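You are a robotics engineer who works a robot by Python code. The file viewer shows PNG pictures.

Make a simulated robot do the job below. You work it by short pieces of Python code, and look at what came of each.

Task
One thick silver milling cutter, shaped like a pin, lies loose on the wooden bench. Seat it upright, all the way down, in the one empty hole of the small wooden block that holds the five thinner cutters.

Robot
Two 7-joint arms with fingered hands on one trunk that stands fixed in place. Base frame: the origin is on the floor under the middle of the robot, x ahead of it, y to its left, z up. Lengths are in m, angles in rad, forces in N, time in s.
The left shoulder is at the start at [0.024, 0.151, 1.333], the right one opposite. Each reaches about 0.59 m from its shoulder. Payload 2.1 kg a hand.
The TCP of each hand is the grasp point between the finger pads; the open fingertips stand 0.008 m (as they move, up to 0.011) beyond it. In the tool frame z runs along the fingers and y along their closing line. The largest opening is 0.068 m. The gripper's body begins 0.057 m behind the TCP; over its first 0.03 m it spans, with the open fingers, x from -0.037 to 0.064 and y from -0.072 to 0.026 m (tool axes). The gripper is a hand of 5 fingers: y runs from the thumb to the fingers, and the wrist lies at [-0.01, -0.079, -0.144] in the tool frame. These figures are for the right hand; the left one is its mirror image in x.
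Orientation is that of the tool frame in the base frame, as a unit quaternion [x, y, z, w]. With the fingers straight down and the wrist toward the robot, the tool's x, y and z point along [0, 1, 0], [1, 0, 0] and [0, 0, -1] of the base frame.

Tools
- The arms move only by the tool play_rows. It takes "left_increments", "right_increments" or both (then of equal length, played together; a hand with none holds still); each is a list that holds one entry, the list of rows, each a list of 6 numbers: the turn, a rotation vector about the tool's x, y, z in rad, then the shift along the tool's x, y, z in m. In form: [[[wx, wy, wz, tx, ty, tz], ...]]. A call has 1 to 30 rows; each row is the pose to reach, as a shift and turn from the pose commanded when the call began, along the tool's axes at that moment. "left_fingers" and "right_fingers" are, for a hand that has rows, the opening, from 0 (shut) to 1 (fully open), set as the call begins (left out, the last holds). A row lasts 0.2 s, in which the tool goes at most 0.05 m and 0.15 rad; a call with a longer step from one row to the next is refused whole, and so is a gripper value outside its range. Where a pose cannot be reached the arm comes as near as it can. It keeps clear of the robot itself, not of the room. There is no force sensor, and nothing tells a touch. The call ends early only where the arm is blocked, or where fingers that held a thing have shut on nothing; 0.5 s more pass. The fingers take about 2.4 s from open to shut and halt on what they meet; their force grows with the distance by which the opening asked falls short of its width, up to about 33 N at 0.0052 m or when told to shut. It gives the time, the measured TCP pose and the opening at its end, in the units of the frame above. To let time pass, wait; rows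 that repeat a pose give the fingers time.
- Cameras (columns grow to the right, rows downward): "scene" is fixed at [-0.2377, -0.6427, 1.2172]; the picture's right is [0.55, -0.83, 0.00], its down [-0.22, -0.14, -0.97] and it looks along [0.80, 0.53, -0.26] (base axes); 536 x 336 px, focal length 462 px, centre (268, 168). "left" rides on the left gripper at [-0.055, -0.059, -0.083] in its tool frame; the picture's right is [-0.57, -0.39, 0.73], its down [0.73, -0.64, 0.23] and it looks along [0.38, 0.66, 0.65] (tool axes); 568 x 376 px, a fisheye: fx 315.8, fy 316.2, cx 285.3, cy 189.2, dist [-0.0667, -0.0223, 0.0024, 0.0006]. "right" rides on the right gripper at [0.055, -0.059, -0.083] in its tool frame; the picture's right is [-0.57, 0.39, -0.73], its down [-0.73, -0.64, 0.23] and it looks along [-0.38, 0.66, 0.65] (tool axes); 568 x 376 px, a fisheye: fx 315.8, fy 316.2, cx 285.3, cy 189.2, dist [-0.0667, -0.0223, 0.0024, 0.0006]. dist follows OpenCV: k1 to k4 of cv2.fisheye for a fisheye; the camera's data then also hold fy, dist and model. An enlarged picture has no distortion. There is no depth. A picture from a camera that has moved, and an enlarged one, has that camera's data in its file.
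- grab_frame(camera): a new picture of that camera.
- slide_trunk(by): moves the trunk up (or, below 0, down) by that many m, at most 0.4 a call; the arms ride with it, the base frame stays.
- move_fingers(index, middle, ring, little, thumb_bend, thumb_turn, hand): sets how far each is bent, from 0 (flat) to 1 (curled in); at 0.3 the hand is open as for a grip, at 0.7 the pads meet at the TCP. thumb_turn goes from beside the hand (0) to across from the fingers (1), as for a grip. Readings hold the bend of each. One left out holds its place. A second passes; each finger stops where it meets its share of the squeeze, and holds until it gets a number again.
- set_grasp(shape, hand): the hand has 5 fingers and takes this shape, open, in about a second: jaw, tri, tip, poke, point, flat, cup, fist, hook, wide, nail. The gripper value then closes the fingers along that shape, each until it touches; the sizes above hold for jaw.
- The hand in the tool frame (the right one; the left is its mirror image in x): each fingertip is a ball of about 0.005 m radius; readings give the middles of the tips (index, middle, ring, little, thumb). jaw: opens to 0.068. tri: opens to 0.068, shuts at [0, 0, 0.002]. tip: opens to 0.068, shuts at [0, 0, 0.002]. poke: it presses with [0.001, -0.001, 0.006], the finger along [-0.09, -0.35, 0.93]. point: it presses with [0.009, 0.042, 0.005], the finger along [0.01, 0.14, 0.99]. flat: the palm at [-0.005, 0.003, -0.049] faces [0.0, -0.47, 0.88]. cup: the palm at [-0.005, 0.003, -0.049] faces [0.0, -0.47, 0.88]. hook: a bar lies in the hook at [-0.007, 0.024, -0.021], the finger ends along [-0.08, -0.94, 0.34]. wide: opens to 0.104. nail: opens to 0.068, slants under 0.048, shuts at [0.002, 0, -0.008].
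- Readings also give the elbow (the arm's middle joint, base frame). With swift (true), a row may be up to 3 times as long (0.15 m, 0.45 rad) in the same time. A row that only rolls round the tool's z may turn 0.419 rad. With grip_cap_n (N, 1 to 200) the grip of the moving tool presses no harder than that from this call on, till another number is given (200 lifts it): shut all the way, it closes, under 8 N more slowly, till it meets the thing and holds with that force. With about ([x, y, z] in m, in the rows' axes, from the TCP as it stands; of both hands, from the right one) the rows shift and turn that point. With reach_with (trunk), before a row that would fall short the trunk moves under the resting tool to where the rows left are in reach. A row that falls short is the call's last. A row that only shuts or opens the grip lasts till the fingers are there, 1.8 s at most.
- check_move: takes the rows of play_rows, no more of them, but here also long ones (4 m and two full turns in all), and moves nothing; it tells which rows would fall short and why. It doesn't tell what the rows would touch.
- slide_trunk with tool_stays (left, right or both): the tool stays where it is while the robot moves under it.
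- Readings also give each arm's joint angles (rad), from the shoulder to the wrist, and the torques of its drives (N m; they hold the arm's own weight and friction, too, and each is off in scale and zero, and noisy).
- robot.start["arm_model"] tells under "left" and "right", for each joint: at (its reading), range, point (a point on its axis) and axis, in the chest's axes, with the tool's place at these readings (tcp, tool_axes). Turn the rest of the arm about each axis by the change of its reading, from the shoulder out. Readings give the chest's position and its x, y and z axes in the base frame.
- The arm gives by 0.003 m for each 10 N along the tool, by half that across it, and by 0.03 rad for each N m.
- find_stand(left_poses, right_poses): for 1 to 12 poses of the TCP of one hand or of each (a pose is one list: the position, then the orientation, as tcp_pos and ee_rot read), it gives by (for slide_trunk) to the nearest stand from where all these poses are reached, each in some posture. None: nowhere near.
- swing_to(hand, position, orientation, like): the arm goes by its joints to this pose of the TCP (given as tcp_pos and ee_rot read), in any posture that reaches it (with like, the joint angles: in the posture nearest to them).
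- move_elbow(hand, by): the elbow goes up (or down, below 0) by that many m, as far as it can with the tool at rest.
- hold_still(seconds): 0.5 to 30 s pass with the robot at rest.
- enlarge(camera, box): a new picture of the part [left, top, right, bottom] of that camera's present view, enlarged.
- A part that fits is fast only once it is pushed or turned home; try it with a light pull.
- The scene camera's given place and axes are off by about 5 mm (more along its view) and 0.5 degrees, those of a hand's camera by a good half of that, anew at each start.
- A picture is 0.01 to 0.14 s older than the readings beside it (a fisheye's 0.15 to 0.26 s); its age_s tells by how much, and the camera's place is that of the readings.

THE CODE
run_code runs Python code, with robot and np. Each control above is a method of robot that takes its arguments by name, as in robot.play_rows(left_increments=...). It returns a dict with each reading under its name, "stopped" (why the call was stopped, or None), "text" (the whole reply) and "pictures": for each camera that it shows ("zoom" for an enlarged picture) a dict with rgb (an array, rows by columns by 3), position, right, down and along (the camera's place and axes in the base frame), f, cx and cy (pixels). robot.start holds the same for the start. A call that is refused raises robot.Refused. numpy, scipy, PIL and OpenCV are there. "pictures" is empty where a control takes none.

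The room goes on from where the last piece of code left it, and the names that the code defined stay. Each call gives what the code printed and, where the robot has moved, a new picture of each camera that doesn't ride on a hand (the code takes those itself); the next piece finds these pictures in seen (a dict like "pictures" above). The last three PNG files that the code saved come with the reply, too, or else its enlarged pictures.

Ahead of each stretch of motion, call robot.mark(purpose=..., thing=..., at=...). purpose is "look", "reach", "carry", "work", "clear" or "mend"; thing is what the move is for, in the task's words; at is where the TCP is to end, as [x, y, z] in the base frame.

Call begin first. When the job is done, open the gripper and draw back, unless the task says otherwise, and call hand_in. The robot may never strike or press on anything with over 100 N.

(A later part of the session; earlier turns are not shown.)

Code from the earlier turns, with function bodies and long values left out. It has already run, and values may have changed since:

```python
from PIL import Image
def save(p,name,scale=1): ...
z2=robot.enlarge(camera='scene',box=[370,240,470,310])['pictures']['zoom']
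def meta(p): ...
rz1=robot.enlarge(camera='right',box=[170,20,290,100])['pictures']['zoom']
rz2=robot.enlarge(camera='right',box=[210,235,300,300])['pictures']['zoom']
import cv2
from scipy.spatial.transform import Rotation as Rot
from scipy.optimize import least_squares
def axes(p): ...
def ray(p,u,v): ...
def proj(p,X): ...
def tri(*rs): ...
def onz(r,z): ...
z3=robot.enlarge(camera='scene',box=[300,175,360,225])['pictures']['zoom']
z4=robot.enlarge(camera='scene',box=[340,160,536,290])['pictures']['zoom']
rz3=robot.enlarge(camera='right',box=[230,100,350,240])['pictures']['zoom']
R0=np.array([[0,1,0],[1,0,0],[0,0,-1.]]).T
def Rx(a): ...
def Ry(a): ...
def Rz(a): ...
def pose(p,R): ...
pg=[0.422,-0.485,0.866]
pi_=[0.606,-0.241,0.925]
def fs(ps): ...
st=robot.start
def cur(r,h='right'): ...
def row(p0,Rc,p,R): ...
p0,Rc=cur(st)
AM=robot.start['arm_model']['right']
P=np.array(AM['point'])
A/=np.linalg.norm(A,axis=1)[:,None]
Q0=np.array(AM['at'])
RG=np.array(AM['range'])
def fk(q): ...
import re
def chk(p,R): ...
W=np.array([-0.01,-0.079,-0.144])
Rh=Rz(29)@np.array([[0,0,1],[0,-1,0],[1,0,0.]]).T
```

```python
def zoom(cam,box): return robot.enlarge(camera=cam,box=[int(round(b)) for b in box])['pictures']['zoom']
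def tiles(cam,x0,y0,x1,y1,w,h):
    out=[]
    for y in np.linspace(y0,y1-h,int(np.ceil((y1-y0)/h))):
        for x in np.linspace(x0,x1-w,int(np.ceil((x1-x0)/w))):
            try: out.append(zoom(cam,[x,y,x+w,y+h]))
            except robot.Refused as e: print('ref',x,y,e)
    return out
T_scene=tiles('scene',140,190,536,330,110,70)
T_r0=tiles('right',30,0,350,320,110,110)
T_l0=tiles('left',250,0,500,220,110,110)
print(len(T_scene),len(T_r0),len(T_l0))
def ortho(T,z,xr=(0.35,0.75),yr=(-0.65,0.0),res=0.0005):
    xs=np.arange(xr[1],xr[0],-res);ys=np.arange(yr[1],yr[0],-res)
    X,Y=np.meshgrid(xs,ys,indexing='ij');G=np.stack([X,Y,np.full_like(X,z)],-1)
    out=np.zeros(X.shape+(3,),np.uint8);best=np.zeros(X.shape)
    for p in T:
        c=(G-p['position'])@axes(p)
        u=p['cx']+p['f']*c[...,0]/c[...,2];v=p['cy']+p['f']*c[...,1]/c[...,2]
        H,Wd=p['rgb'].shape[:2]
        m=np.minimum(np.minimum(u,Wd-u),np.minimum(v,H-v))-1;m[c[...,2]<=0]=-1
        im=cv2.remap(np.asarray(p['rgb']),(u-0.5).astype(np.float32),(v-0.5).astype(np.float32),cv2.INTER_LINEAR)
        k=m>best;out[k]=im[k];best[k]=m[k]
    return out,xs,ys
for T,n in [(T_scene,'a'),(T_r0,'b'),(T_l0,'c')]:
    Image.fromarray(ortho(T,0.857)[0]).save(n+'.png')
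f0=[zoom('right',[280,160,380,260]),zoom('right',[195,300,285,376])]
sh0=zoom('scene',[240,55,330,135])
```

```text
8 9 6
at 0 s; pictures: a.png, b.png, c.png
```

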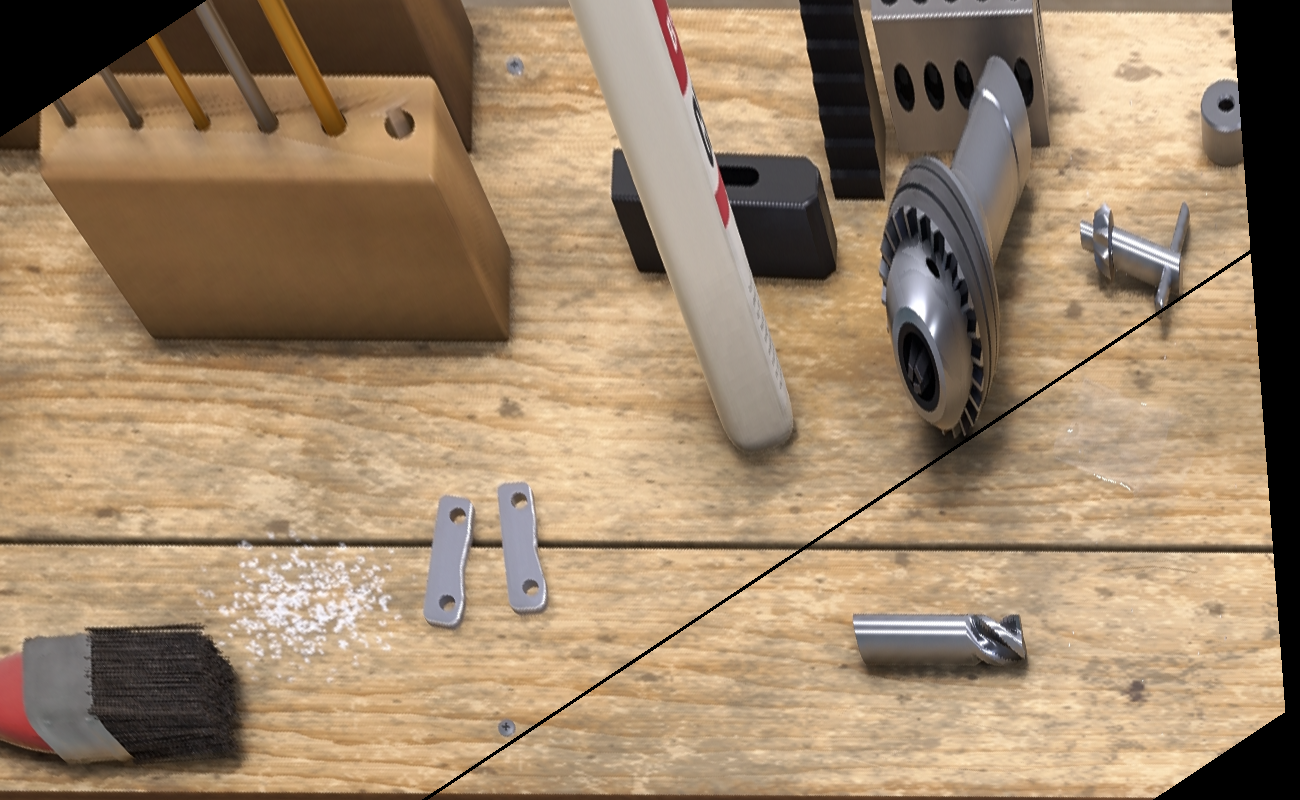

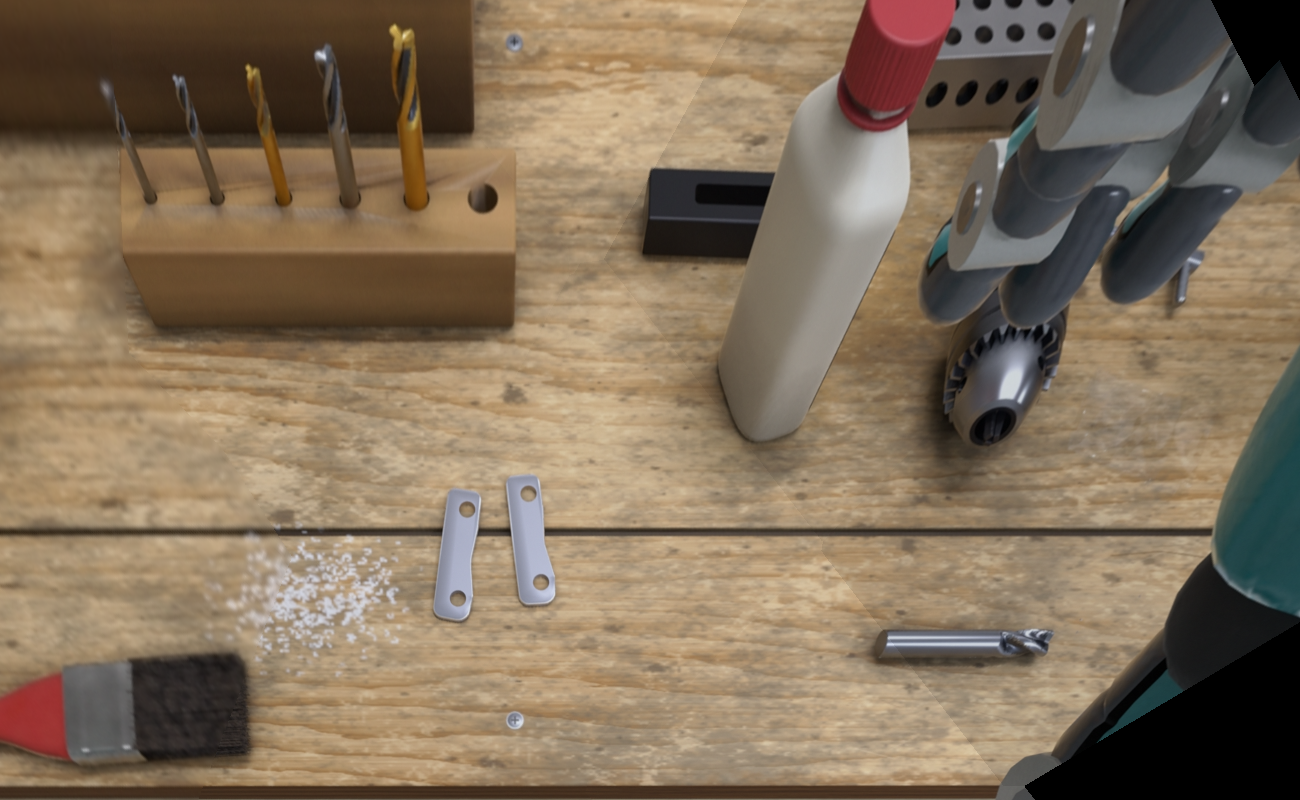

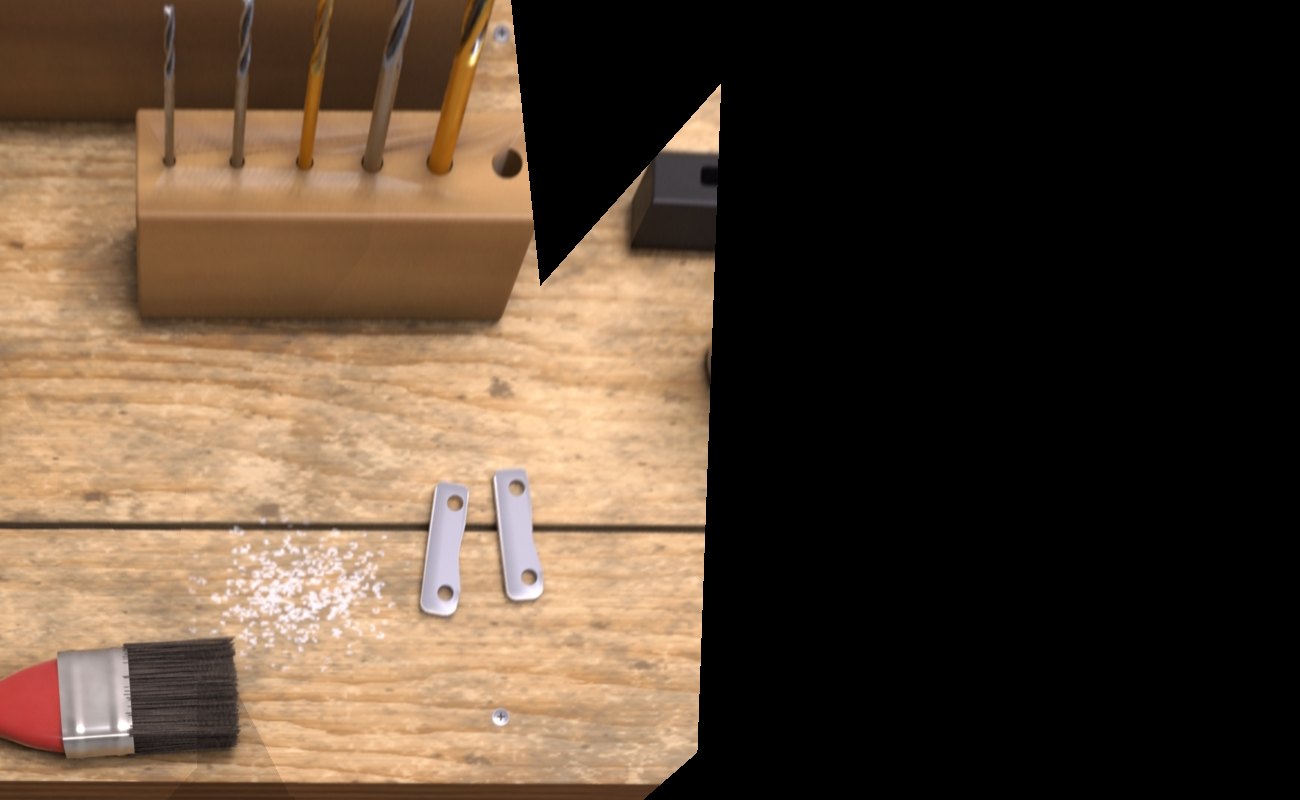

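```python
CAL={'scene':np.zeros(6),'left':np.zeros(6),'right':np.zeros(6)}
ZB=0.859
VIEWS={'r0':dict(cam='right',T=T_r0,d=np.zeros(6)),'scene':dict(cam='scene',T=T_scene,d=np.zeros(6)),'l0':dict(cam='left',T=T_l0,d=np.zeros(6))}
def fix(p,c):
    q=dict(p);M=axes(p);M2=M@Rot.from_rotvec(c[:3]).as_matrix()
    q['position']=np.array(p['position'])+M@c[3:];q['right'],q['down'],q['along']=M2.T
    return q
def vfix(n,p=None):
    v=VIEWS[n];c=CAL[v['cam']]+v['d']
    return [fix(t,c) for t in v['T']] if p is None else fix(p,c)
def prep(o):
    g=cv2.cvtColor(o,cv2.COLOR_RGB2GRAY).astype(np.float32);g=np.log(g+20)
    return cv2.GaussianBlur(g,(0,0),1.2)-cv2.GaussianBlur(g,(0,0),8)
def woodmask(o):
    h=cv2.cvtColor(cv2.GaussianBlur(o,(0,0),1.5),cv2.COLOR_RGB2HSV)
    return (h[...,0]>8)&(h[...,0]<26)&(h[...,1]>45)&(o.sum(-1)>0)
def match(n1,n2,S=24,hw=24,thr=0.6):
    o1,xs,ys=ortho(vfix(n1),ZB);o2,_,_=ortho(vfix(n2),ZB)
    g1,g2=prep(o1),prep(o2);m1,m2=woodmask(o1),woodmask(o2);out=[]
    c1,c2=vfix(n1)[0],vfix(n2)[0]
    for i in range(hw+S,len(xs)-hw-S,24):
        for j in range(hw+S,len(ys)-hw-S,24):
            if xs[i]>0.565 and ys[j]>-0.285: continue
            if m1[i-hw:i+hw,j-hw:j+hw].mean()<0.93 or m2[i-hw:i+hw,j-hw:j+hw].mean()<0.93: continue
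            r=cv2.matchTemplate(g2[i-hw-S:i+hw+S,j-hw-S:j+hw+S],g1[i-hw:i+hw,j-hw:j+hw],cv2.TM_CCOEFF_NORMED)
            a,b=np.unravel_index(r.argmax(),r.shape)
            if r[a,b]<thr or a in(0,2*S) or b in(0,2*S): continue
            ca=r[a-1,b]-2*r[a,b]+r[a+1,b];cb=r[a,b-1]-2*r[a,b]+r[a,b+1]
            if ca>-0.02 or cb>-0.02: continue
            da=a-S+0.5*(r[a-1,b]-r[a+1,b])/ca;db=b-S+0.5*(r[a,b-1]-r[a,b+1])/cb
            X1=np.array([xs[i],ys[j],ZB]);X2=X1-0.0005*np.array([da,db,0])
            out.append(np.r_[axes(c1).T@(X1-c1['position']),axes(c2).T@(X2-c2['position'])])
    return np.array(out).reshape(-1,6)
MT={}
EXTRA=[]
def solve(verbose=True):
    global ZB
    cams=list(CAL);vs=[n for n in VIEWS if n!='scene']
    def unpack(x):
        C={c:x[6*i:6*i+6] for i,c in enumerate(cams)};D={n:x[18+6*i:24+6*i] for i,n in enumerate(vs)};D['scene']=np.zeros(6)
        return C,D,x[-1]
    def res(x,rep=False):
        C,D,z=unpack(x);r=[]
        PP={n:fix(VIEWS[n]['T'][0],C[VIEWS[n]['cam']]+D[n]) for n in VIEWS}
        for (n1,n2),m in MT.items():
            if len(m)==0: continue
            Xs=[]
            for n,dd in((n1,m[:,:3]),(n2,m[:,3:])):
                d=dd@axes(PP[n]).T;o=PP[n]['position'];Xs.append(o+d*((z-o[2])/d[:,2])[:,None])
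            e=(Xs[0]-Xs[1])[:,:2]
            sc=0.345/(PP['r0']['position'][2]-z)
            if rep: print(n1,n2,len(m),'med err mm',np.median(np.abs(e),0)*1000)
            e=e.ravel()*sc/0.0003
            r.append(np.sign(e)*np.sqrt(np.log1p(e*e)))
        for c in cams:
            k=1 if c=='scene' else 0.6
            r.append(C[c]/(k*np.array([.006,.006,.006,.004,.004,.006])))
        for n in vs: r.append(D[n]/np.array([.001]*3+[.0003]*3))
        for f in EXTRA: r.append(f(C,D,z))
        return np.concatenate(r)
    x0=np.concatenate([CAL[c] for c in cams]+[VIEWS[n]['d'] for n in vs]+[[ZB]])
    s=least_squares(res,x0,x_scale=0.001)
    C,D,ZB=unpack(s.x);CAL.update(C)
    for n in vs: VIEWS[n]['d']=D[n]
    if verbose:
        res(s.x,True);sd=np.sqrt(np.diag(np.linalg.inv(s.jac.T@s.jac)))
        print('ZB',ZB,sd[-1]);print(CAL);print('sd right',sd[12:18]);print({n:VIEWS[n]['d'] for n in vs})
for S in (26,8):
    for pr in [('r0','scene'),('r0','l0'),('l0','scene')]: MT[pr]=match(*pr,S=S)
    solve()
print('hole',tri(ray(vfix('scene',z3),526/2,389/2),ray(vfix('r0',rz1),642/2,753/2)))
print('cutter shank end',tri(ray(vfix('scene',z2),109,171),ray(vfix('r0',rz2),386/2,355/2)))
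print('cutter tip',tri(ray(vfix('scene',z2),360,233),ray(vfix('r0',rz2),800/2,790/2)))
save(f0[0],'a.png',2);save(f0[1],'b.png',2);save(sh0,'c.png',2)
```

```text
r0 scene 331 med err mm [0.0394 0.075 ]
r0 l0 206 med err mm [0.0468 0.0585]
l0 scene 158 med err mm [0.067  0.0629]
ZB 0.8587612086171387 0.003480216908117939
{'scene': array([ 0.0068, -0.    , -0.0066,  0.0013,  0.0025, -0.0022]), 'left': array([ 0.0009,  0.002 , -0.0024,  0.0019, -0.0017, -0.0018]), 'right': array([-0.0009,  0.0017,  0.0016, -0.0009, -0.003 , -0.004 ])}
sd right [0.0018 0.0012 0.0017 0.0017 0.0018 0.0021]
{'r0': array([-0.0001,  0.0001,  0.0001, -0.    , -0.    , -0.    ]), 'l0': array([ 0.0001,  0.0002, -0.0002,  0.    , -0.    , -0.    ])}
r0 scene 346 med err mm [0.036  0.0622]
r0 l0 218 med err mm [0.0503 0.0691]
l0 scene 195 med err mm [0.0528 0.0458]
ZB 0.8587925490117235 0.0034796156896049753
{'scene': array([ 0.0067, -0.0001, -0.0065,  0.0014,  0.0024, -0.0021]), 'left': array([ 0.001 ,  0.0021, -0.0025,  0.002 , -0.0016, -0.0017]), 'right': array([-0.0009,  0.0015,  0.0014, -0.0008, -0.003 , -0.004 ])}
sd right [0.0018 0.0012 0.0017 0.0017 0.0018 0.0021]
{'r0': array([-0.0001,  0.0001,  0.0001, -0.    , -0.    , -0.    ]), 'l0': array([ 0.0001,  0.0002, -0.0002,  0.    , -0.    , -0.    ])}
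hole (array([ 0.6099, -0.2388,  0.8932]), [0.0001, 0.0001])
cutter shank end (array([ 0.4247, -0.4341,  0.864 ]), [0.0005, 0.0005])
cutter tip (array([ 0.4235, -0.5146,  0.8667]), [0.0002, 0.0002])
at 0 s; pictures: a.png, b.png, c.png
```

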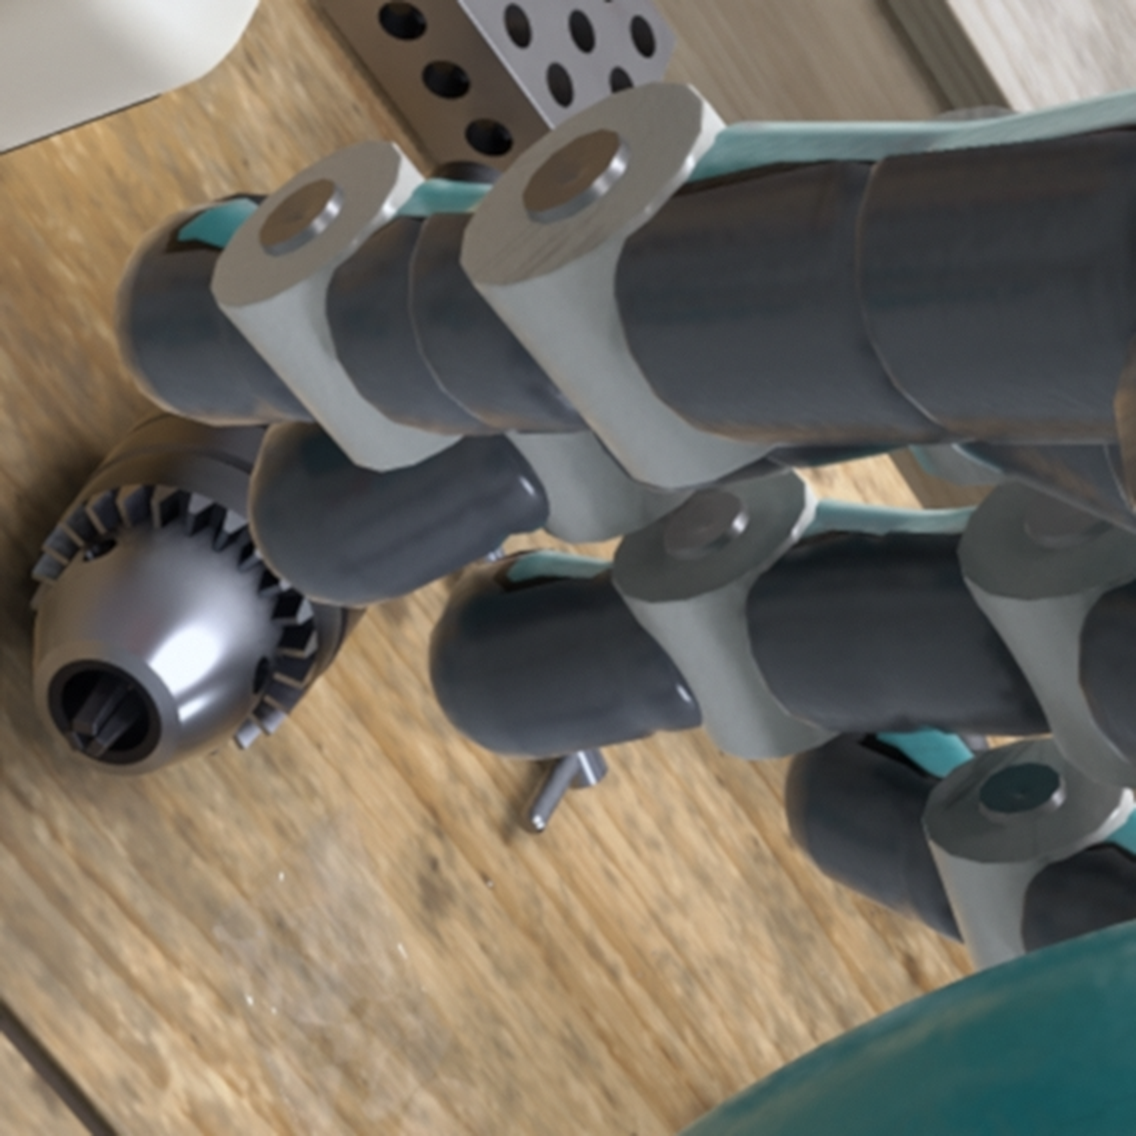

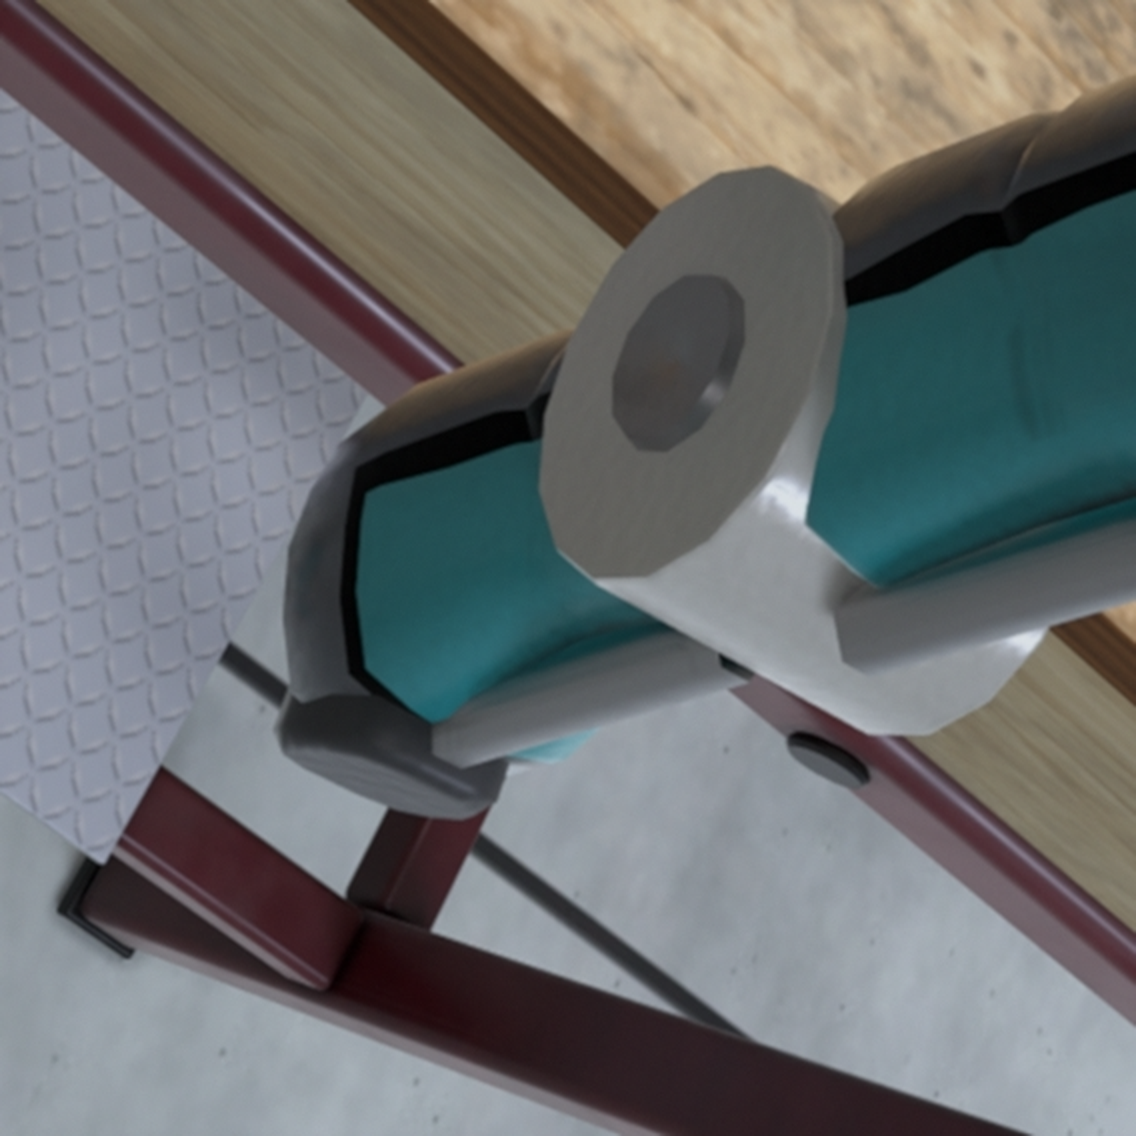

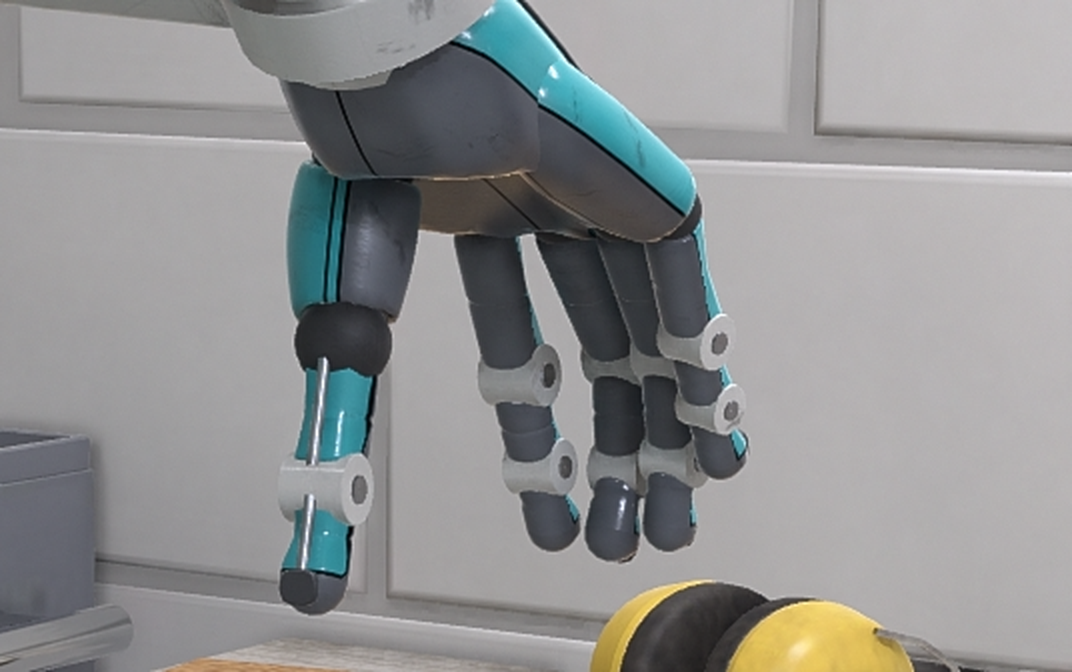

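```python
tipsN=np.array([[0.004,0.038,0.0017],[-0.0072,0.039,0.003],[-0.0183,0.039,0],[-0.028,0.0375,-0.0127],[0,-0.039,0.0011]])
obs_r=[(f0[0],225,315),(f0[0],350,505),(f0[0],528,658),(f0[0],885,800),(f0[1],480,590)]
obs_s=[(552,524),(611,534),(669,524),(722,453),(316,585)]
pS,RS=cur(robot.start)
def ex_tips(C,D,z,rep=False):
    r=[]
    for t,(p,u,v),(us,vs_) in zip(tipsN,obs_r,obs_s):
        X=pS+RS@t
        for o,d in (ray(fix(p,C['right']),u/2,v/2),ray(fix(sh0,C['scene']),us/2,vs_/2)):
            e=(X-o)-d*((X-o)@d);r.append(e/0.0007)
            if rep: print(e*1000)
    return np.concatenate(r)
ex_tips(CAL,None,None,True)
EXTRA[:]=[ex_tips];solve()
ex_tips(CAL,None,None,True)
def report():
    print('hole',tri(ray(vfix('scene',z3),526/2,389/2),ray(vfix('r0',rz1),642/2,753/2)))
    print('cutter shank end',onz(ray(vfix('r0',rz2),386/2,355/2),ZB+0.006))
    print('cutter tip',onz(ray(vfix('r0',rz2),795/2,790/2),ZB+0.006))
report()
```

```text
[ 1.2546  2.756  -0.4273]
[-1.2933  2.5871  1.6108]
[ 1.7028  2.9589 -0.4308]
[-1.2702  2.5078  1.1561]
[ 1.5938  2.306  -0.321 ]
[-1.242   2.631   1.4733]
[ 1.9571  2.5785 -0.5914]
[-1.5943  3.2652  1.363 ]
[ 0.8835  2.5509 -1.6375]
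[-1.539   2.8838  2.3218]
r0 scene 346 med err mm [0.0349 0.0628]
r0 l0 218 med err mm [0.0502 0.0697]
l0 scene 195 med err mm [0.0539 0.0457]
ZB 0.8611888760227132 0.0013967617563700751
{'scene': array([ 0.0067, -0.0006, -0.0068, -0.0012,  0.0003,  0.0026]), 'left': array([ 0.0007,  0.0018, -0.0029, -0.0003, -0.0005, -0.0008]), 'right': array([-0.0004,  0.0014,  0.0011, -0.0022, -0.0059, -0.0054])}
sd right [0.0017 0.0012 0.0016 0.0003 0.0004 0.0007]
{'r0': array([-0.0001,  0.0003,  0.    ,  0.0001, -0.    , -0.0001]), 'l0': array([ 0.0001,  0.0001, -0.0002, -0.    , -0.    , -0.    ])}
[-0.2024 -0.1429 -0.1323]
[ 0.1412 -0.1841  0.1693]
[ 0.1378  0.2419 -0.0365]
[ 0.1555 -0.3508 -0.2908]
[-0.0716 -0.2197  0.1228]
[ 0.1817 -0.3071  0.0443]
[ 0.1551  0.3179 -0.1874]
[-0.1465  0.272   0.021 ]
[-0.0473  0.4677 -0.3515]
[-0.1684  0.4673  0.7833]
hole (array([ 0.6086, -0.2353,  0.8954]), [0.0001, 0.0001])
cutter shank end [ 0.4243 -0.4297  0.8672]
cutter tip [ 0.4236 -0.5105  0.8672]
at 0 s; pictures: none, as the robot has not moved
```

```python
from scipy.spatial.transform import Slerp
CMD=[pS.copy(),R0.copy()]
LAST=robot.start
def show(r):
    p,R=cur(r)
    print('stopped',r['stopped'],'t',r['clock'],'tcp',p,'dp mm',(p-CMD[0])*1000,'drot deg',np.degrees(Rot.from_matrix(R@CMD[1].T).as_rotvec()),'w',r['right_width'])
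    print(' q',r['right_joint angles'],'tau',r['right_joint torques'],'elbow',r['right_elbow'])
    print(' tips',r['right_fingertips'],'bend',r['right_bend'],'chest',r['chest position'])
def smooth(s): return s*s*(3-2*s)
def seg(p,R,n,start=None,ease=True):
    pa,Ra=start if start is not None else CMD
    rv=Rot.from_matrix(Ra.T@R).as_rotvec();out=[]
    for i in range(1,n+1):
        s=smooth(i/n) if ease else i/n
        out.append((pa+(np.array(p)-pa)*s,Ra@Rot.from_rotvec(rv*s).as_matrix()))
    return out
def rows_of(path): return [[row(CMD[0],CMD[1],p,R) for p,R in path]]
def check(path): 
    t=robot.check_move(right_increments=rows_of(path))['text'];print(t);return 'would fall short' not in t
def play(path,fingers=None,**kw):
    global LAST
    if fingers is not None: kw['right_fingers']=fingers
    r=robot.play_rows(right_increments=rows_of(path),**kw)
    CMD[0],CMD[1]=np.array(path[-1][0],float),path[-1][1].copy();LAST=r;show(r)
    if r['stopped']: print(r['text'])
    return r
Rp=Ry(-4)@Rx(-14)@R0
path=seg([0.365,-0.42,1.0],Rp,8)
if check(path):
    robot.mark(purpose='reach',thing='thick silver milling cutter',at=[0.424,-0.468,0.871])
    r=robot.set_grasp(shape='tri',hand='right');show(r)
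    play(path,fingers=0.45)
    r=robot.slide_trunk(by=-0.35,tool_stays='right');LAST=r;print(r['text']);show(r)
```

```text
every row is in reach
right fingertips at the last pose, as now bent (base frame): [[0.402, -0.415, 1.0], [0.403, -0.426, 1.002], [0.402, -0.436, 1.008], [0.399, -0.443, 1.022], [0.325, -0.419, 0.997]]
stopped None t 0.9 tcp [ 0.2849 -0.3043  1.1218] dp mm [0.2 0.4 0.1] drot deg [0.     0.1621 0.    ] w 0.0644
 q [-0.417, 1.084, 0.435, 2.119, 0.969, -1.14, 0.328] tau [1.87, 3.79, 2.36, 1.25, -0.06, 0.18, 0.04] elbow [0.0061, -0.3494, 1.2409]
 tips [[0.0058, 0.0385, 0.0015], [-0.0064, 0.0399, 0.0037], [-0.016, -0.0047, -0.0347], [-0.0247, -0.0061, -0.0349], [-0.0002, -0.0391, 0.0012]] bend [0.31, 0.3, 0.93, 0.91, 0.33, 0.97] chest [0.0065, -0.0018, 1.3344]
stopped None t 3.6 tcp [ 0.3639 -0.4192  0.9987] dp mm [-1.1  0.8 -1.3] drot deg [-0.0625 -0.1509  0.0994] w 0.0297
 q [0.358, 0.853, -0.255, 0.944, 0.97, -0.567, -0.435] tau [3.29, 4.47, 1.86, 1.67, -0.03, 0.28, 0.05] elbow [0.0946, -0.3121, 1.2024]
 tips [[0.0045, 0.0207, 0.0025], [-0.0057, 0.0195, 0.0034], [-0.0159, -0.0054, -0.0361], [-0.0242, -0.0058, -0.0396], [-0.0006, -0.0211, 0.0014]] bend [0.52, 0.52, 0.95, 0.96, 0.53, 1.0] chest [0.0072, -0.003, 1.3339]
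clock: 9.5
left_tcp_pos: [0.2028, -0.0287, 0.7262]
left_ee_rot: [0.706, 0.707, -0.031, -0.033]
left_width: 0.0678
left_shape: jaw
left_bend: [0.3, 0.3, 0.3, 0.3, 0.3, 0.97]
left_fingertips: [[-0.0038, 0.0371, 0.0017], [0.0069, 0.0394, 0.0029], [0.0187, 0.0398, -0.0003], [0.0287, 0.0364, -0.0133], [-0.0008, -0.0395, 0.0011]]
left_joint angles: [0.197, 0.052, -1.157, 2.328, -0.496, -2.007, 0.888]
left_joint torques: [0.93, -2.07, -0.11, 1.49, -0.2, 0.13, 0.05]
left_elbow: [0.0721, 0.1394, 0.763]
right_tcp_pos: [0.3641, -0.4184, 1.0008]
right_ee_rot: [0.703, 0.7, -0.061, 0.112]
right_width: 0.0297
right_shape: tri
right_bend: [0.52, 0.52, 0.95, 0.96, 0.53, 1.0]
right_fingertips: [[0.0045, 0.0207, 0.0025], [-0.0057, 0.0195, 0.0034], [-0.0159, -0.0054, -0.0361], [-0.0242, -0.0058, -0.0396], [-0.0006, -0.0211, 0.0014]]
right_joint angles: [1.466, 1.176, -0.3, 1.354, 0.977, -1.768, -0.284]
right_joint torques: [3.21, 1.29, 1.41, 1.17, 0.0, 0.27, 0.03]
right_elbow: [0.1466, -0.3471, 0.9813]
trunk travel left (down, up): [-0.222, 0.681]
chest position: [0.0372, -0.0037, 0.9847]
chest axes: [[0.9878, 0.0004, -0.1556], [0.0, 1.0, 0.0023], [0.1556, -0.0022, 0.9878]]
stopped None t 9.5 tcp [ 0.3641 -0.4184  1.0008] dp mm [-0.9  1.6  0.8] drot deg [-0.0681 -0.1312  0.2601] w 0.0297
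 q [1.466, 1.176, -0.3, 1.354, 0.977, -1.768, -0.284] tau [3.21, 1.29, 1.41, 1.17, 0.0, 0.27, 0.03] elbow [0.1466, -0.3471, 0.9813]
 tips [[0.0045, 0.0207, 0.0025], [-0.0057, 0.0195, 0.0034], [-0.0159, -0.0054, -0.0361], [-0.0242, -0.0058, -0.0396], [-0.0006, -0.0211, 0.0014]] bend [0.52, 0.52, 0.95, 0.96, 0.53, 1.0] chest [0.0372, -0.0037, 0.9847]
at 9 s; pictures: scene
```

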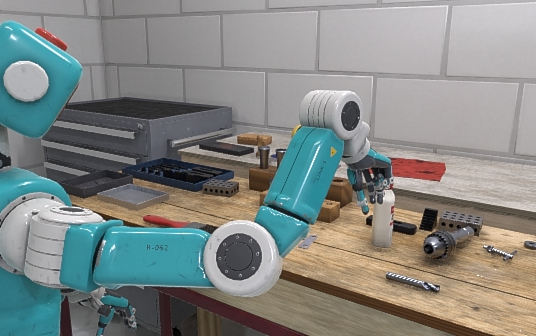

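```python
def addview(n,box=(30,0,360,376),others=('r0','scene')):
    VIEWS[n]=dict(cam='right',T=tiles('right',*box,125,125),d=np.zeros(6),read=LAST)
    for S in (16,6):
        for o in others: MT[(o,n)]=match(o,n,S=S)
        solve(S==6)
addview('r1');report()
g=robot.grab_frame(camera='right')['pictures']['right'];save(g,'a.png',2)
o,xs,ys=ortho(vfix('r1'),ZB+0.006,xr=(0.39,0.46),yr=(-0.53,-0.41),res=0.0001);Image.fromarray(o).save('b.png')
pgr=np.array([0.424,-0.468,0.871])
pl=np.array([0.41,-0.33,0.871])
for yaw in (70,80,90):
    print(yaw)
    check([(pgr,Rp),(pgr+[0,0,0.03],Rp),(pl+[0,0,0.03],Rz(yaw)@Rp),(pl,Rz(yaw)@Rp),(pl+[0,0,0.03],Rz(yaw)@Rp),(pl+[0,0,0.03],Rz(yaw-90)@Rp),(pl+[0,0,0.03],Rz(yaw-180)@Rp),(pl+[0.02,0,0.0],Rz(yaw-180)@Rp)])
```

```text
r0 scene 346 med err mm [0.0354 0.069 ]
r0 l0 218 med err mm [0.051  0.0737]
l0 scene 195 med err mm [0.0549 0.0449]
r0 r1 352 med err mm [0.0286 0.0805]
scene r1 310 med err mm [0.0282 0.0469]
ZB 0.8592805121350214 0.0006488153181780669
{'scene': array([ 0.0066, -0.0004, -0.0067, -0.0015,  0.0008, -0.0019]), 'left': array([ 0.0008,  0.0019, -0.0029, -0.001 ,  0.0012, -0.0011]), 'right': array([-0.0014,  0.0021,  0.0016, -0.0023, -0.0062, -0.0063])}
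sd right [0.0015 0.0008 0.0012 0.0003 0.0004 0.0004]
{'r0': array([ 0.0008, -0.0003, -0.0004,  0.0002,  0.0001,  0.    ]), 'l0': array([ 0.0001,  0.0001, -0.0002, -0.    ,  0.    , -0.    ]), 'r1': array([-0.001 ,  0.0007,  0.0005, -0.    , -0.0001, -0.0001])}
hole (array([ 0.6108, -0.2348,  0.8938]), [0.0, 0.0])
cutter shank end [ 0.4253 -0.4306  0.8653]
cutter tip [ 0.4246 -0.512   0.8653]
70
right hand would fall short: row 8 (row 8: joint 6 at its end (1 is at the shoulder); short by 0.034 m and 0.0 rad; no clear posture reaches the last pose from here; it does with the tool turned by [0.209, -0.471, -0.07] rad about the base axes; with reach_with the robot looks for a place from which the rows are in reach)
right fingertips at the last pose, as now bent (base frame): [[0.426, -0.349, 0.868], [0.416, -0.346, 0.87], [0.425, -0.319, 0.909], [0.419, -0.316, 0.915], [0.435, -0.309, 0.867]]
80
every row is in reach
right fingertips at the last pose, as now bent (base frame): [[0.429, -0.35, 0.868], [0.419, -0.348, 0.87], [0.423, -0.32, 0.909], [0.417, -0.318, 0.915], [0.432, -0.308, 0.867]]
90
right hand would fall short: row 5 (row 5: joint 6 at its end (1 is at the shoulder); short by 0.01 m and 0.0 rad; another posture of the arm reaches the last pose; with reach_with the robot looks for a place from which the rows are in reach)
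right fingertips at the last pose, as now bent (base frame): [[0.433, -0.349, 0.868], [0.422, -0.349, 0.87], [0.422, -0.321, 0.909], [0.415, -0.32, 0.915], [0.428, -0.308, 0.867]]
at 9 s; pictures: scene, a.png, b.png
```

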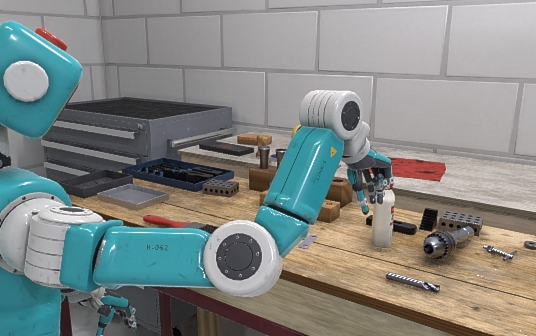

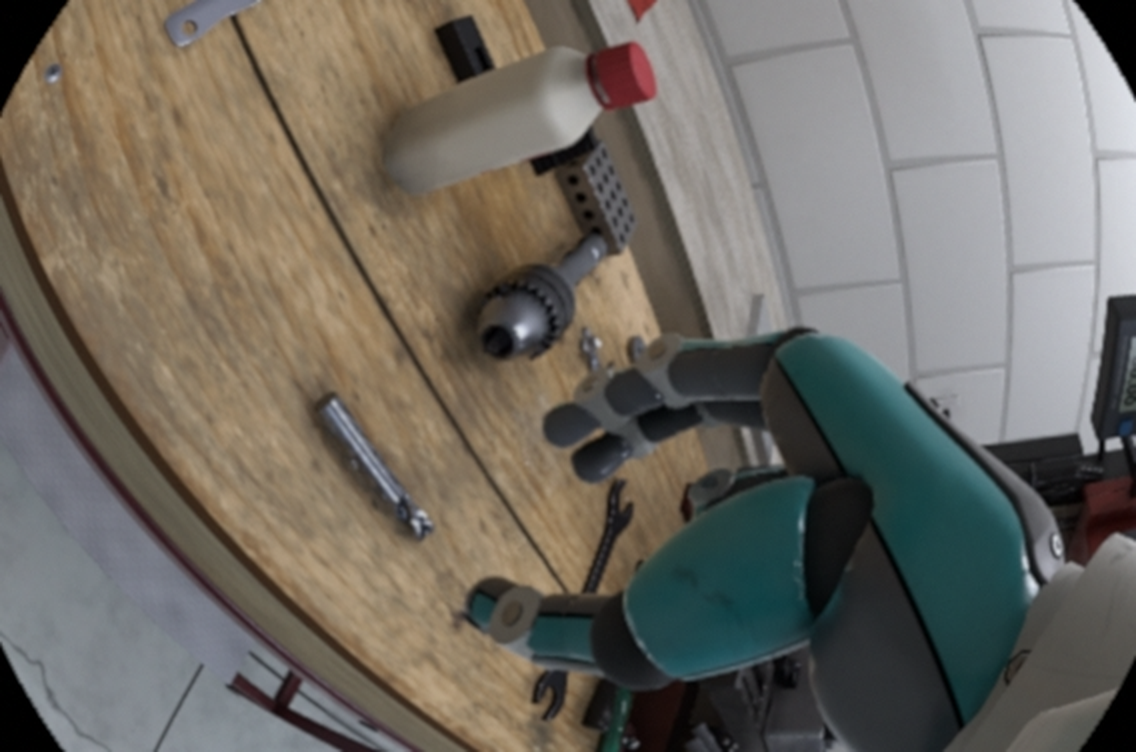

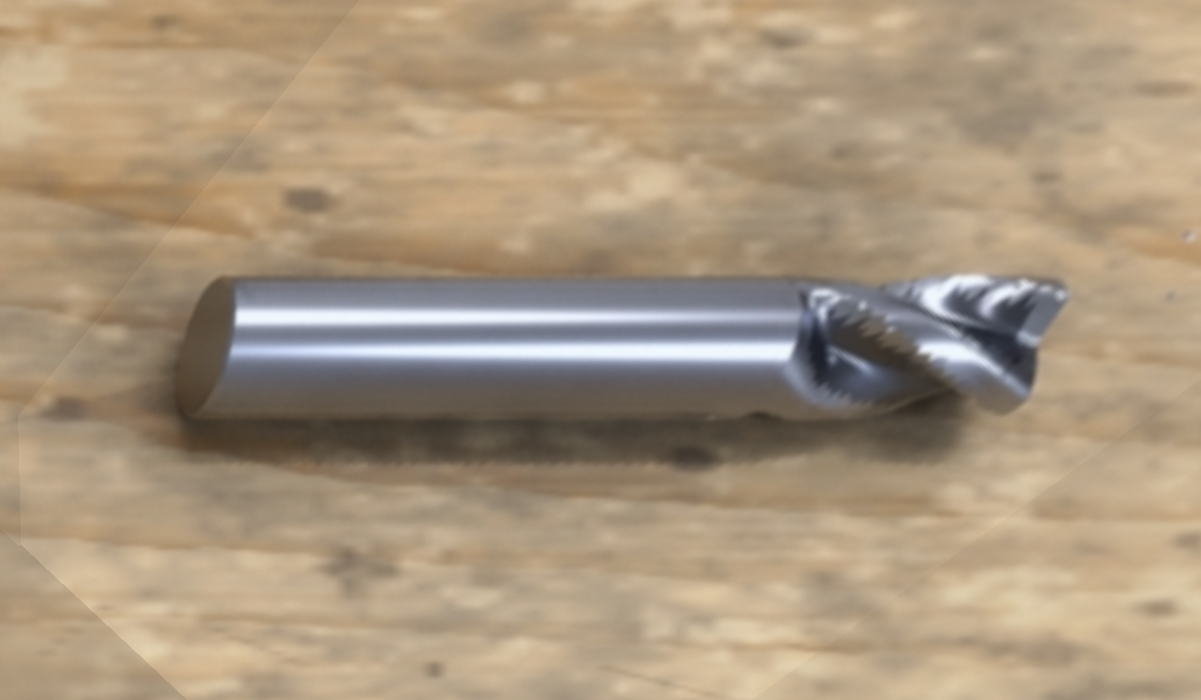

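```python
CP=np.array(LAST['chest position']);CR=np.array(LAST['chest axes']).T
def fkw(q,CR=CR):
    p,R,pts=fk(q);return CP+CR@p,CR@R,pts@CR.T+CP
qn=np.array(LAST['right_joint angles'])
print(fkw(qn)[0],fkw(qn,CR.T)[0],LAST['right_tcp_pos']);print(fkw(qn)[2])
def ik(p,R,q0,w6=0.003):
    def f(q):
        a,B,_=fkw(q)
        return np.r_[a-p,0.2*Rot.from_matrix(B@R.T).as_rotvec(),w6*q[5],0.0003*(q-q0)]
    s=least_squares(f,np.clip(q0,RG[:,0]+1e-3,RG[:,1]-1e-3),bounds=(RG[:,0],RG[:,1]))
    return s.x,np.linalg.norm(s.fun[:6])
Ssh=fkw(qn)[2][1]
for y in (-0.30,-0.32,-0.34):
  for yaw in (70,80,90):
    c=np.array([0.408,y,0.869]);R1=Rz(yaw)@Ry(-2)@Rx(-14)@R0
    fl=Rz(yaw)@np.array([0,-1,0.])
    R2=Rz(yaw-180)@Ry(-2)@Rx(-10)@R0
    q1,e1=ik(c,R1,qn);q2,e2=ik(c+0.022*fl,R2,qn)
    print(y,yaw,q1.round(2),round(e1,4),round(np.linalg.norm(fkw(q1)[2][5]-Ssh),3),'|',q2.round(2),round(e2,4),round(np.linalg.norm(fkw(q2)[2][5]-Ssh),3))
q,e=ik(pgr,Rp,qn,0);print(q,e,np.linalg.norm(fkw(q)[2][5]-Ssh))
```

```text
[ 0.3606 -0.4168  1.0031] [ 0.3388 -0.4166  1.1035] [0.3641, -0.4184, 1.0008]
[[ 0.0544 -0.0927  0.9822]
 [ 0.0544 -0.1518  0.9822]
 [ 0.0787 -0.2123  0.9757]
 [ 0.1485 -0.3506  0.9822]
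 [ 0.1921 -0.3797  1.0276]
 [ 0.2712 -0.3917  1.1389]
 [ 0.3073 -0.4023  1.0989]]
-0.3 70 [ 2.42  1.07 -2.57  1.22  2.69 -1.02 -1.62] 0.0001 0.373 | [ 1.86  0.08  2.1   0.28 -2.81 -1.71  1.5 ] 0.0025 0.423
-0.3 80 [ 2.33  0.99 -2.57  1.06  2.82 -1.19 -1.85] 0.0001 0.388 | [ 1.98 -0.11  2.15  0.7  -2.86 -1.41  1.32] 0.0002 0.412
-0.3 90 [ 2.2   0.92 -2.48  0.86  2.86 -1.4  -2.02] 0.0002 0.403 | [ 2.05 -0.22  2.18  0.95 -2.86 -1.18  1.16] 0.0001 0.397
-0.32 70 [ 2.38  1.06 -2.57  1.1   2.74 -1.1  -1.71] 0.0001 0.385 | [ 1.89  0.3  -2.56  0.25  1.86 -1.78  1.64] 0.0058 0.423
-0.32 80 [ 2.26  0.97 -2.55  0.9   2.86 -1.29 -1.92] 0.0002 0.4 | [ 2.04  0.39 -2.57  0.61  1.81 -1.66  1.7 ] 0.0001 0.416
-0.32 90 [ 2.09  0.88 -2.4   0.64  2.86 -1.53 -2.09] 0.0003 0.415 | [ 2.16  0.47 -2.57  0.9   1.73 -1.55  1.72] 0.0001 0.401
-0.34 70 [ 2.31  1.03 -2.57  0.94  2.82 -1.2  -1.8 ] 0.0001 0.398 | [ 1.89  0.35 -2.55  0.24  1.84 -1.74  1.6 ] 0.0097 0.423
-0.34 80 [ 2.14  0.95 -2.45  0.69  2.86 -1.43 -1.98] 0.0002 0.413 | [ 1.98  0.39 -2.57  0.45  1.81 -1.65  1.58] 0.0001 0.421
-0.34 90 [ 1.91  0.79 -2.25  0.27  2.83 -1.73 -2.17] 0.0034 0.423 | [ 2.14  0.5  -2.57  0.82  1.72 -1.53  1.64] 0.0001 0.405
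[ 1.2609  1.0166 -0.3302  0.8266  0.9345 -1.2169 -0.5789] 1.1654985380580955e-06 0.4051057348134559
at 9 s; pictures: none, as the robot has not moved
```

```python
def bez(ctrl,R,n,start=None,r0=0.,r1=1.):
    pa,Ra=start if start is not None else CMD
    C=[np.array(pa,float)]+[np.array(c,float) for c in ctrl];rv=Rot.from_matrix(Ra.T@R).as_rotvec();out=[]
    for i in range(1,n+1):
        s=smooth(i/n);Q=C
        while len(Q)>1: Q=[a+(b-a)*s for a,b in zip(Q[:-1],Q[1:])]
        u=smooth(float(np.clip((i/n-r0)/(r1-r0),0,1)))
        out.append((Q[0],Ra@Rot.from_rotvec(rv*u).as_matrix()))
    return out
path=bez([[0.425,-0.470,0.95],[0.425,-0.470,0.888]],Rp,9)
if check(path):
    robot.mark(purpose='reach',thing='thick silver milling cutter',at=[0.425,-0.470,0.8685])
    play(path)
    addview('r2',others=('r0','r1'));report()
    g=robot.grab_frame(camera='right')['pictures']['right'];save(g,'a.png',2)
    o,xs,ys=ortho(vfix('r2'),ZB+0.006,xr=(0.39,0.46),yr=(-0.53,-0.41),res=0.0001);Image.fromarray(o).save('b.png')
    def overlay(p,pts,name,rad=0.005,sc=2):
        im=cv2.resize(np.asarray(p['rgb']),None,fx=sc,fy=sc,interpolation=cv2.INTER_CUBIC).copy()
        for X in pts:
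            u=proj(p,X)*sc;rr=p['f']*sc*rad/((np.array(X)-p['position'])@p['along'])
            cv2.circle(im,(int(u[0]),int(u[1])),int(rr),(0,255,0),1)
        Image.fromarray(im).save(name)
    def tipsw(r=None):
        r=r or LAST;p,R=cur(r);return np.array(r['right_fingertips'])@R.T+p
    overlay(vfix('scene',zoom('scene',[370,235,460,300])),tipsw()[[0,1,4]],'c.png')
    print(tipsw())
```

```text
every row is in reach
right fingertips at the last pose, as now bent (base frame): [[0.444, -0.465, 0.885], [0.444, -0.476, 0.888], [0.416, -0.476, 0.926], [0.415, -0.483, 0.932], [0.403, -0.47, 0.884]]
stopped None t 11.7 tcp [ 0.4242 -0.4694  0.8877] dp mm [-0.8  0.6 -0.3] drot deg [-0.0681 -0.1312  0.2601] w 0.0297
 q [1.319, 1.025, -0.328, 0.843, 0.915, -1.278, -0.581] tau [4.94, 2.04, 1.39, 1.59, 0.07, 0.1, 0.04] elbow [0.1741, -0.3334, 0.9547]
 tips [[0.0045, 0.0207, 0.0025], [-0.0057, 0.0195, 0.0034], [-0.0159, -0.0054, -0.0361], [-0.0242, -0.0058, -0.0396], [-0.0006, -0.0211, 0.0014]] bend [0.52, 0.52, 0.95, 0.96, 0.53, 1.0] chest [0.0375, -0.0038, 0.9847]
r0 scene 346 med err mm [0.0353 0.0657]
r0 l0 218 med err mm [0.0508 0.0714]
l0 scene 195 med err mm [0.0543 0.0459]
r0 r1 352 med err mm [0.0297 0.0819]
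scene r1 310 med err mm [0.0312 0.0463]
r0 r2 139 med err mm [0.0415 0.0683]
r1 r2 171 med err mm [0.0321 0.0513]
ZB 0.8595025840016545 0.00043087735345247766
{'scene': array([ 0.0067, -0.0011, -0.0068, -0.001 ,  0.0008, -0.001 ]), 'left': array([ 0.0003,  0.0017, -0.0032, -0.0009,  0.001 , -0.0011]), 'right': array([-0.0014,  0.0021,  0.0021, -0.0022, -0.0061, -0.0061])}
sd right [0.0013 0.0006 0.001  0.0002 0.0003 0.0004]
{'r0': array([ 0.0012, -0.0005, -0.0012,  0.0001,  0.0001,  0.    ]), 'l0': array([ 0.    ,  0.0001, -0.0002, -0.    ,  0.    , -0.    ]), 'r1': array([-0.0004,  0.0006, -0.0003, -0.0001, -0.0003, -0.0003]), 'r2': array([-0.001 ,  0.0005,  0.0016,  0.0002,  0.0002,  0.0002])}
hole (array([ 0.6105, -0.2346,  0.8939]), [0.0001, 0.0001])
cutter shank end [ 0.4253 -0.4303  0.8655]
cutter tip [ 0.4246 -0.5116  0.8655]
[[ 0.4451 -0.4655  0.8857]
 [ 0.4438 -0.4757  0.8872]
 [ 0.416  -0.4761  0.9261]
 [ 0.4153 -0.4833  0.9315]
 [ 0.4032 -0.4704  0.885 ]]
at 12 s; pictures: scene, a.png, b.png, c.png
```

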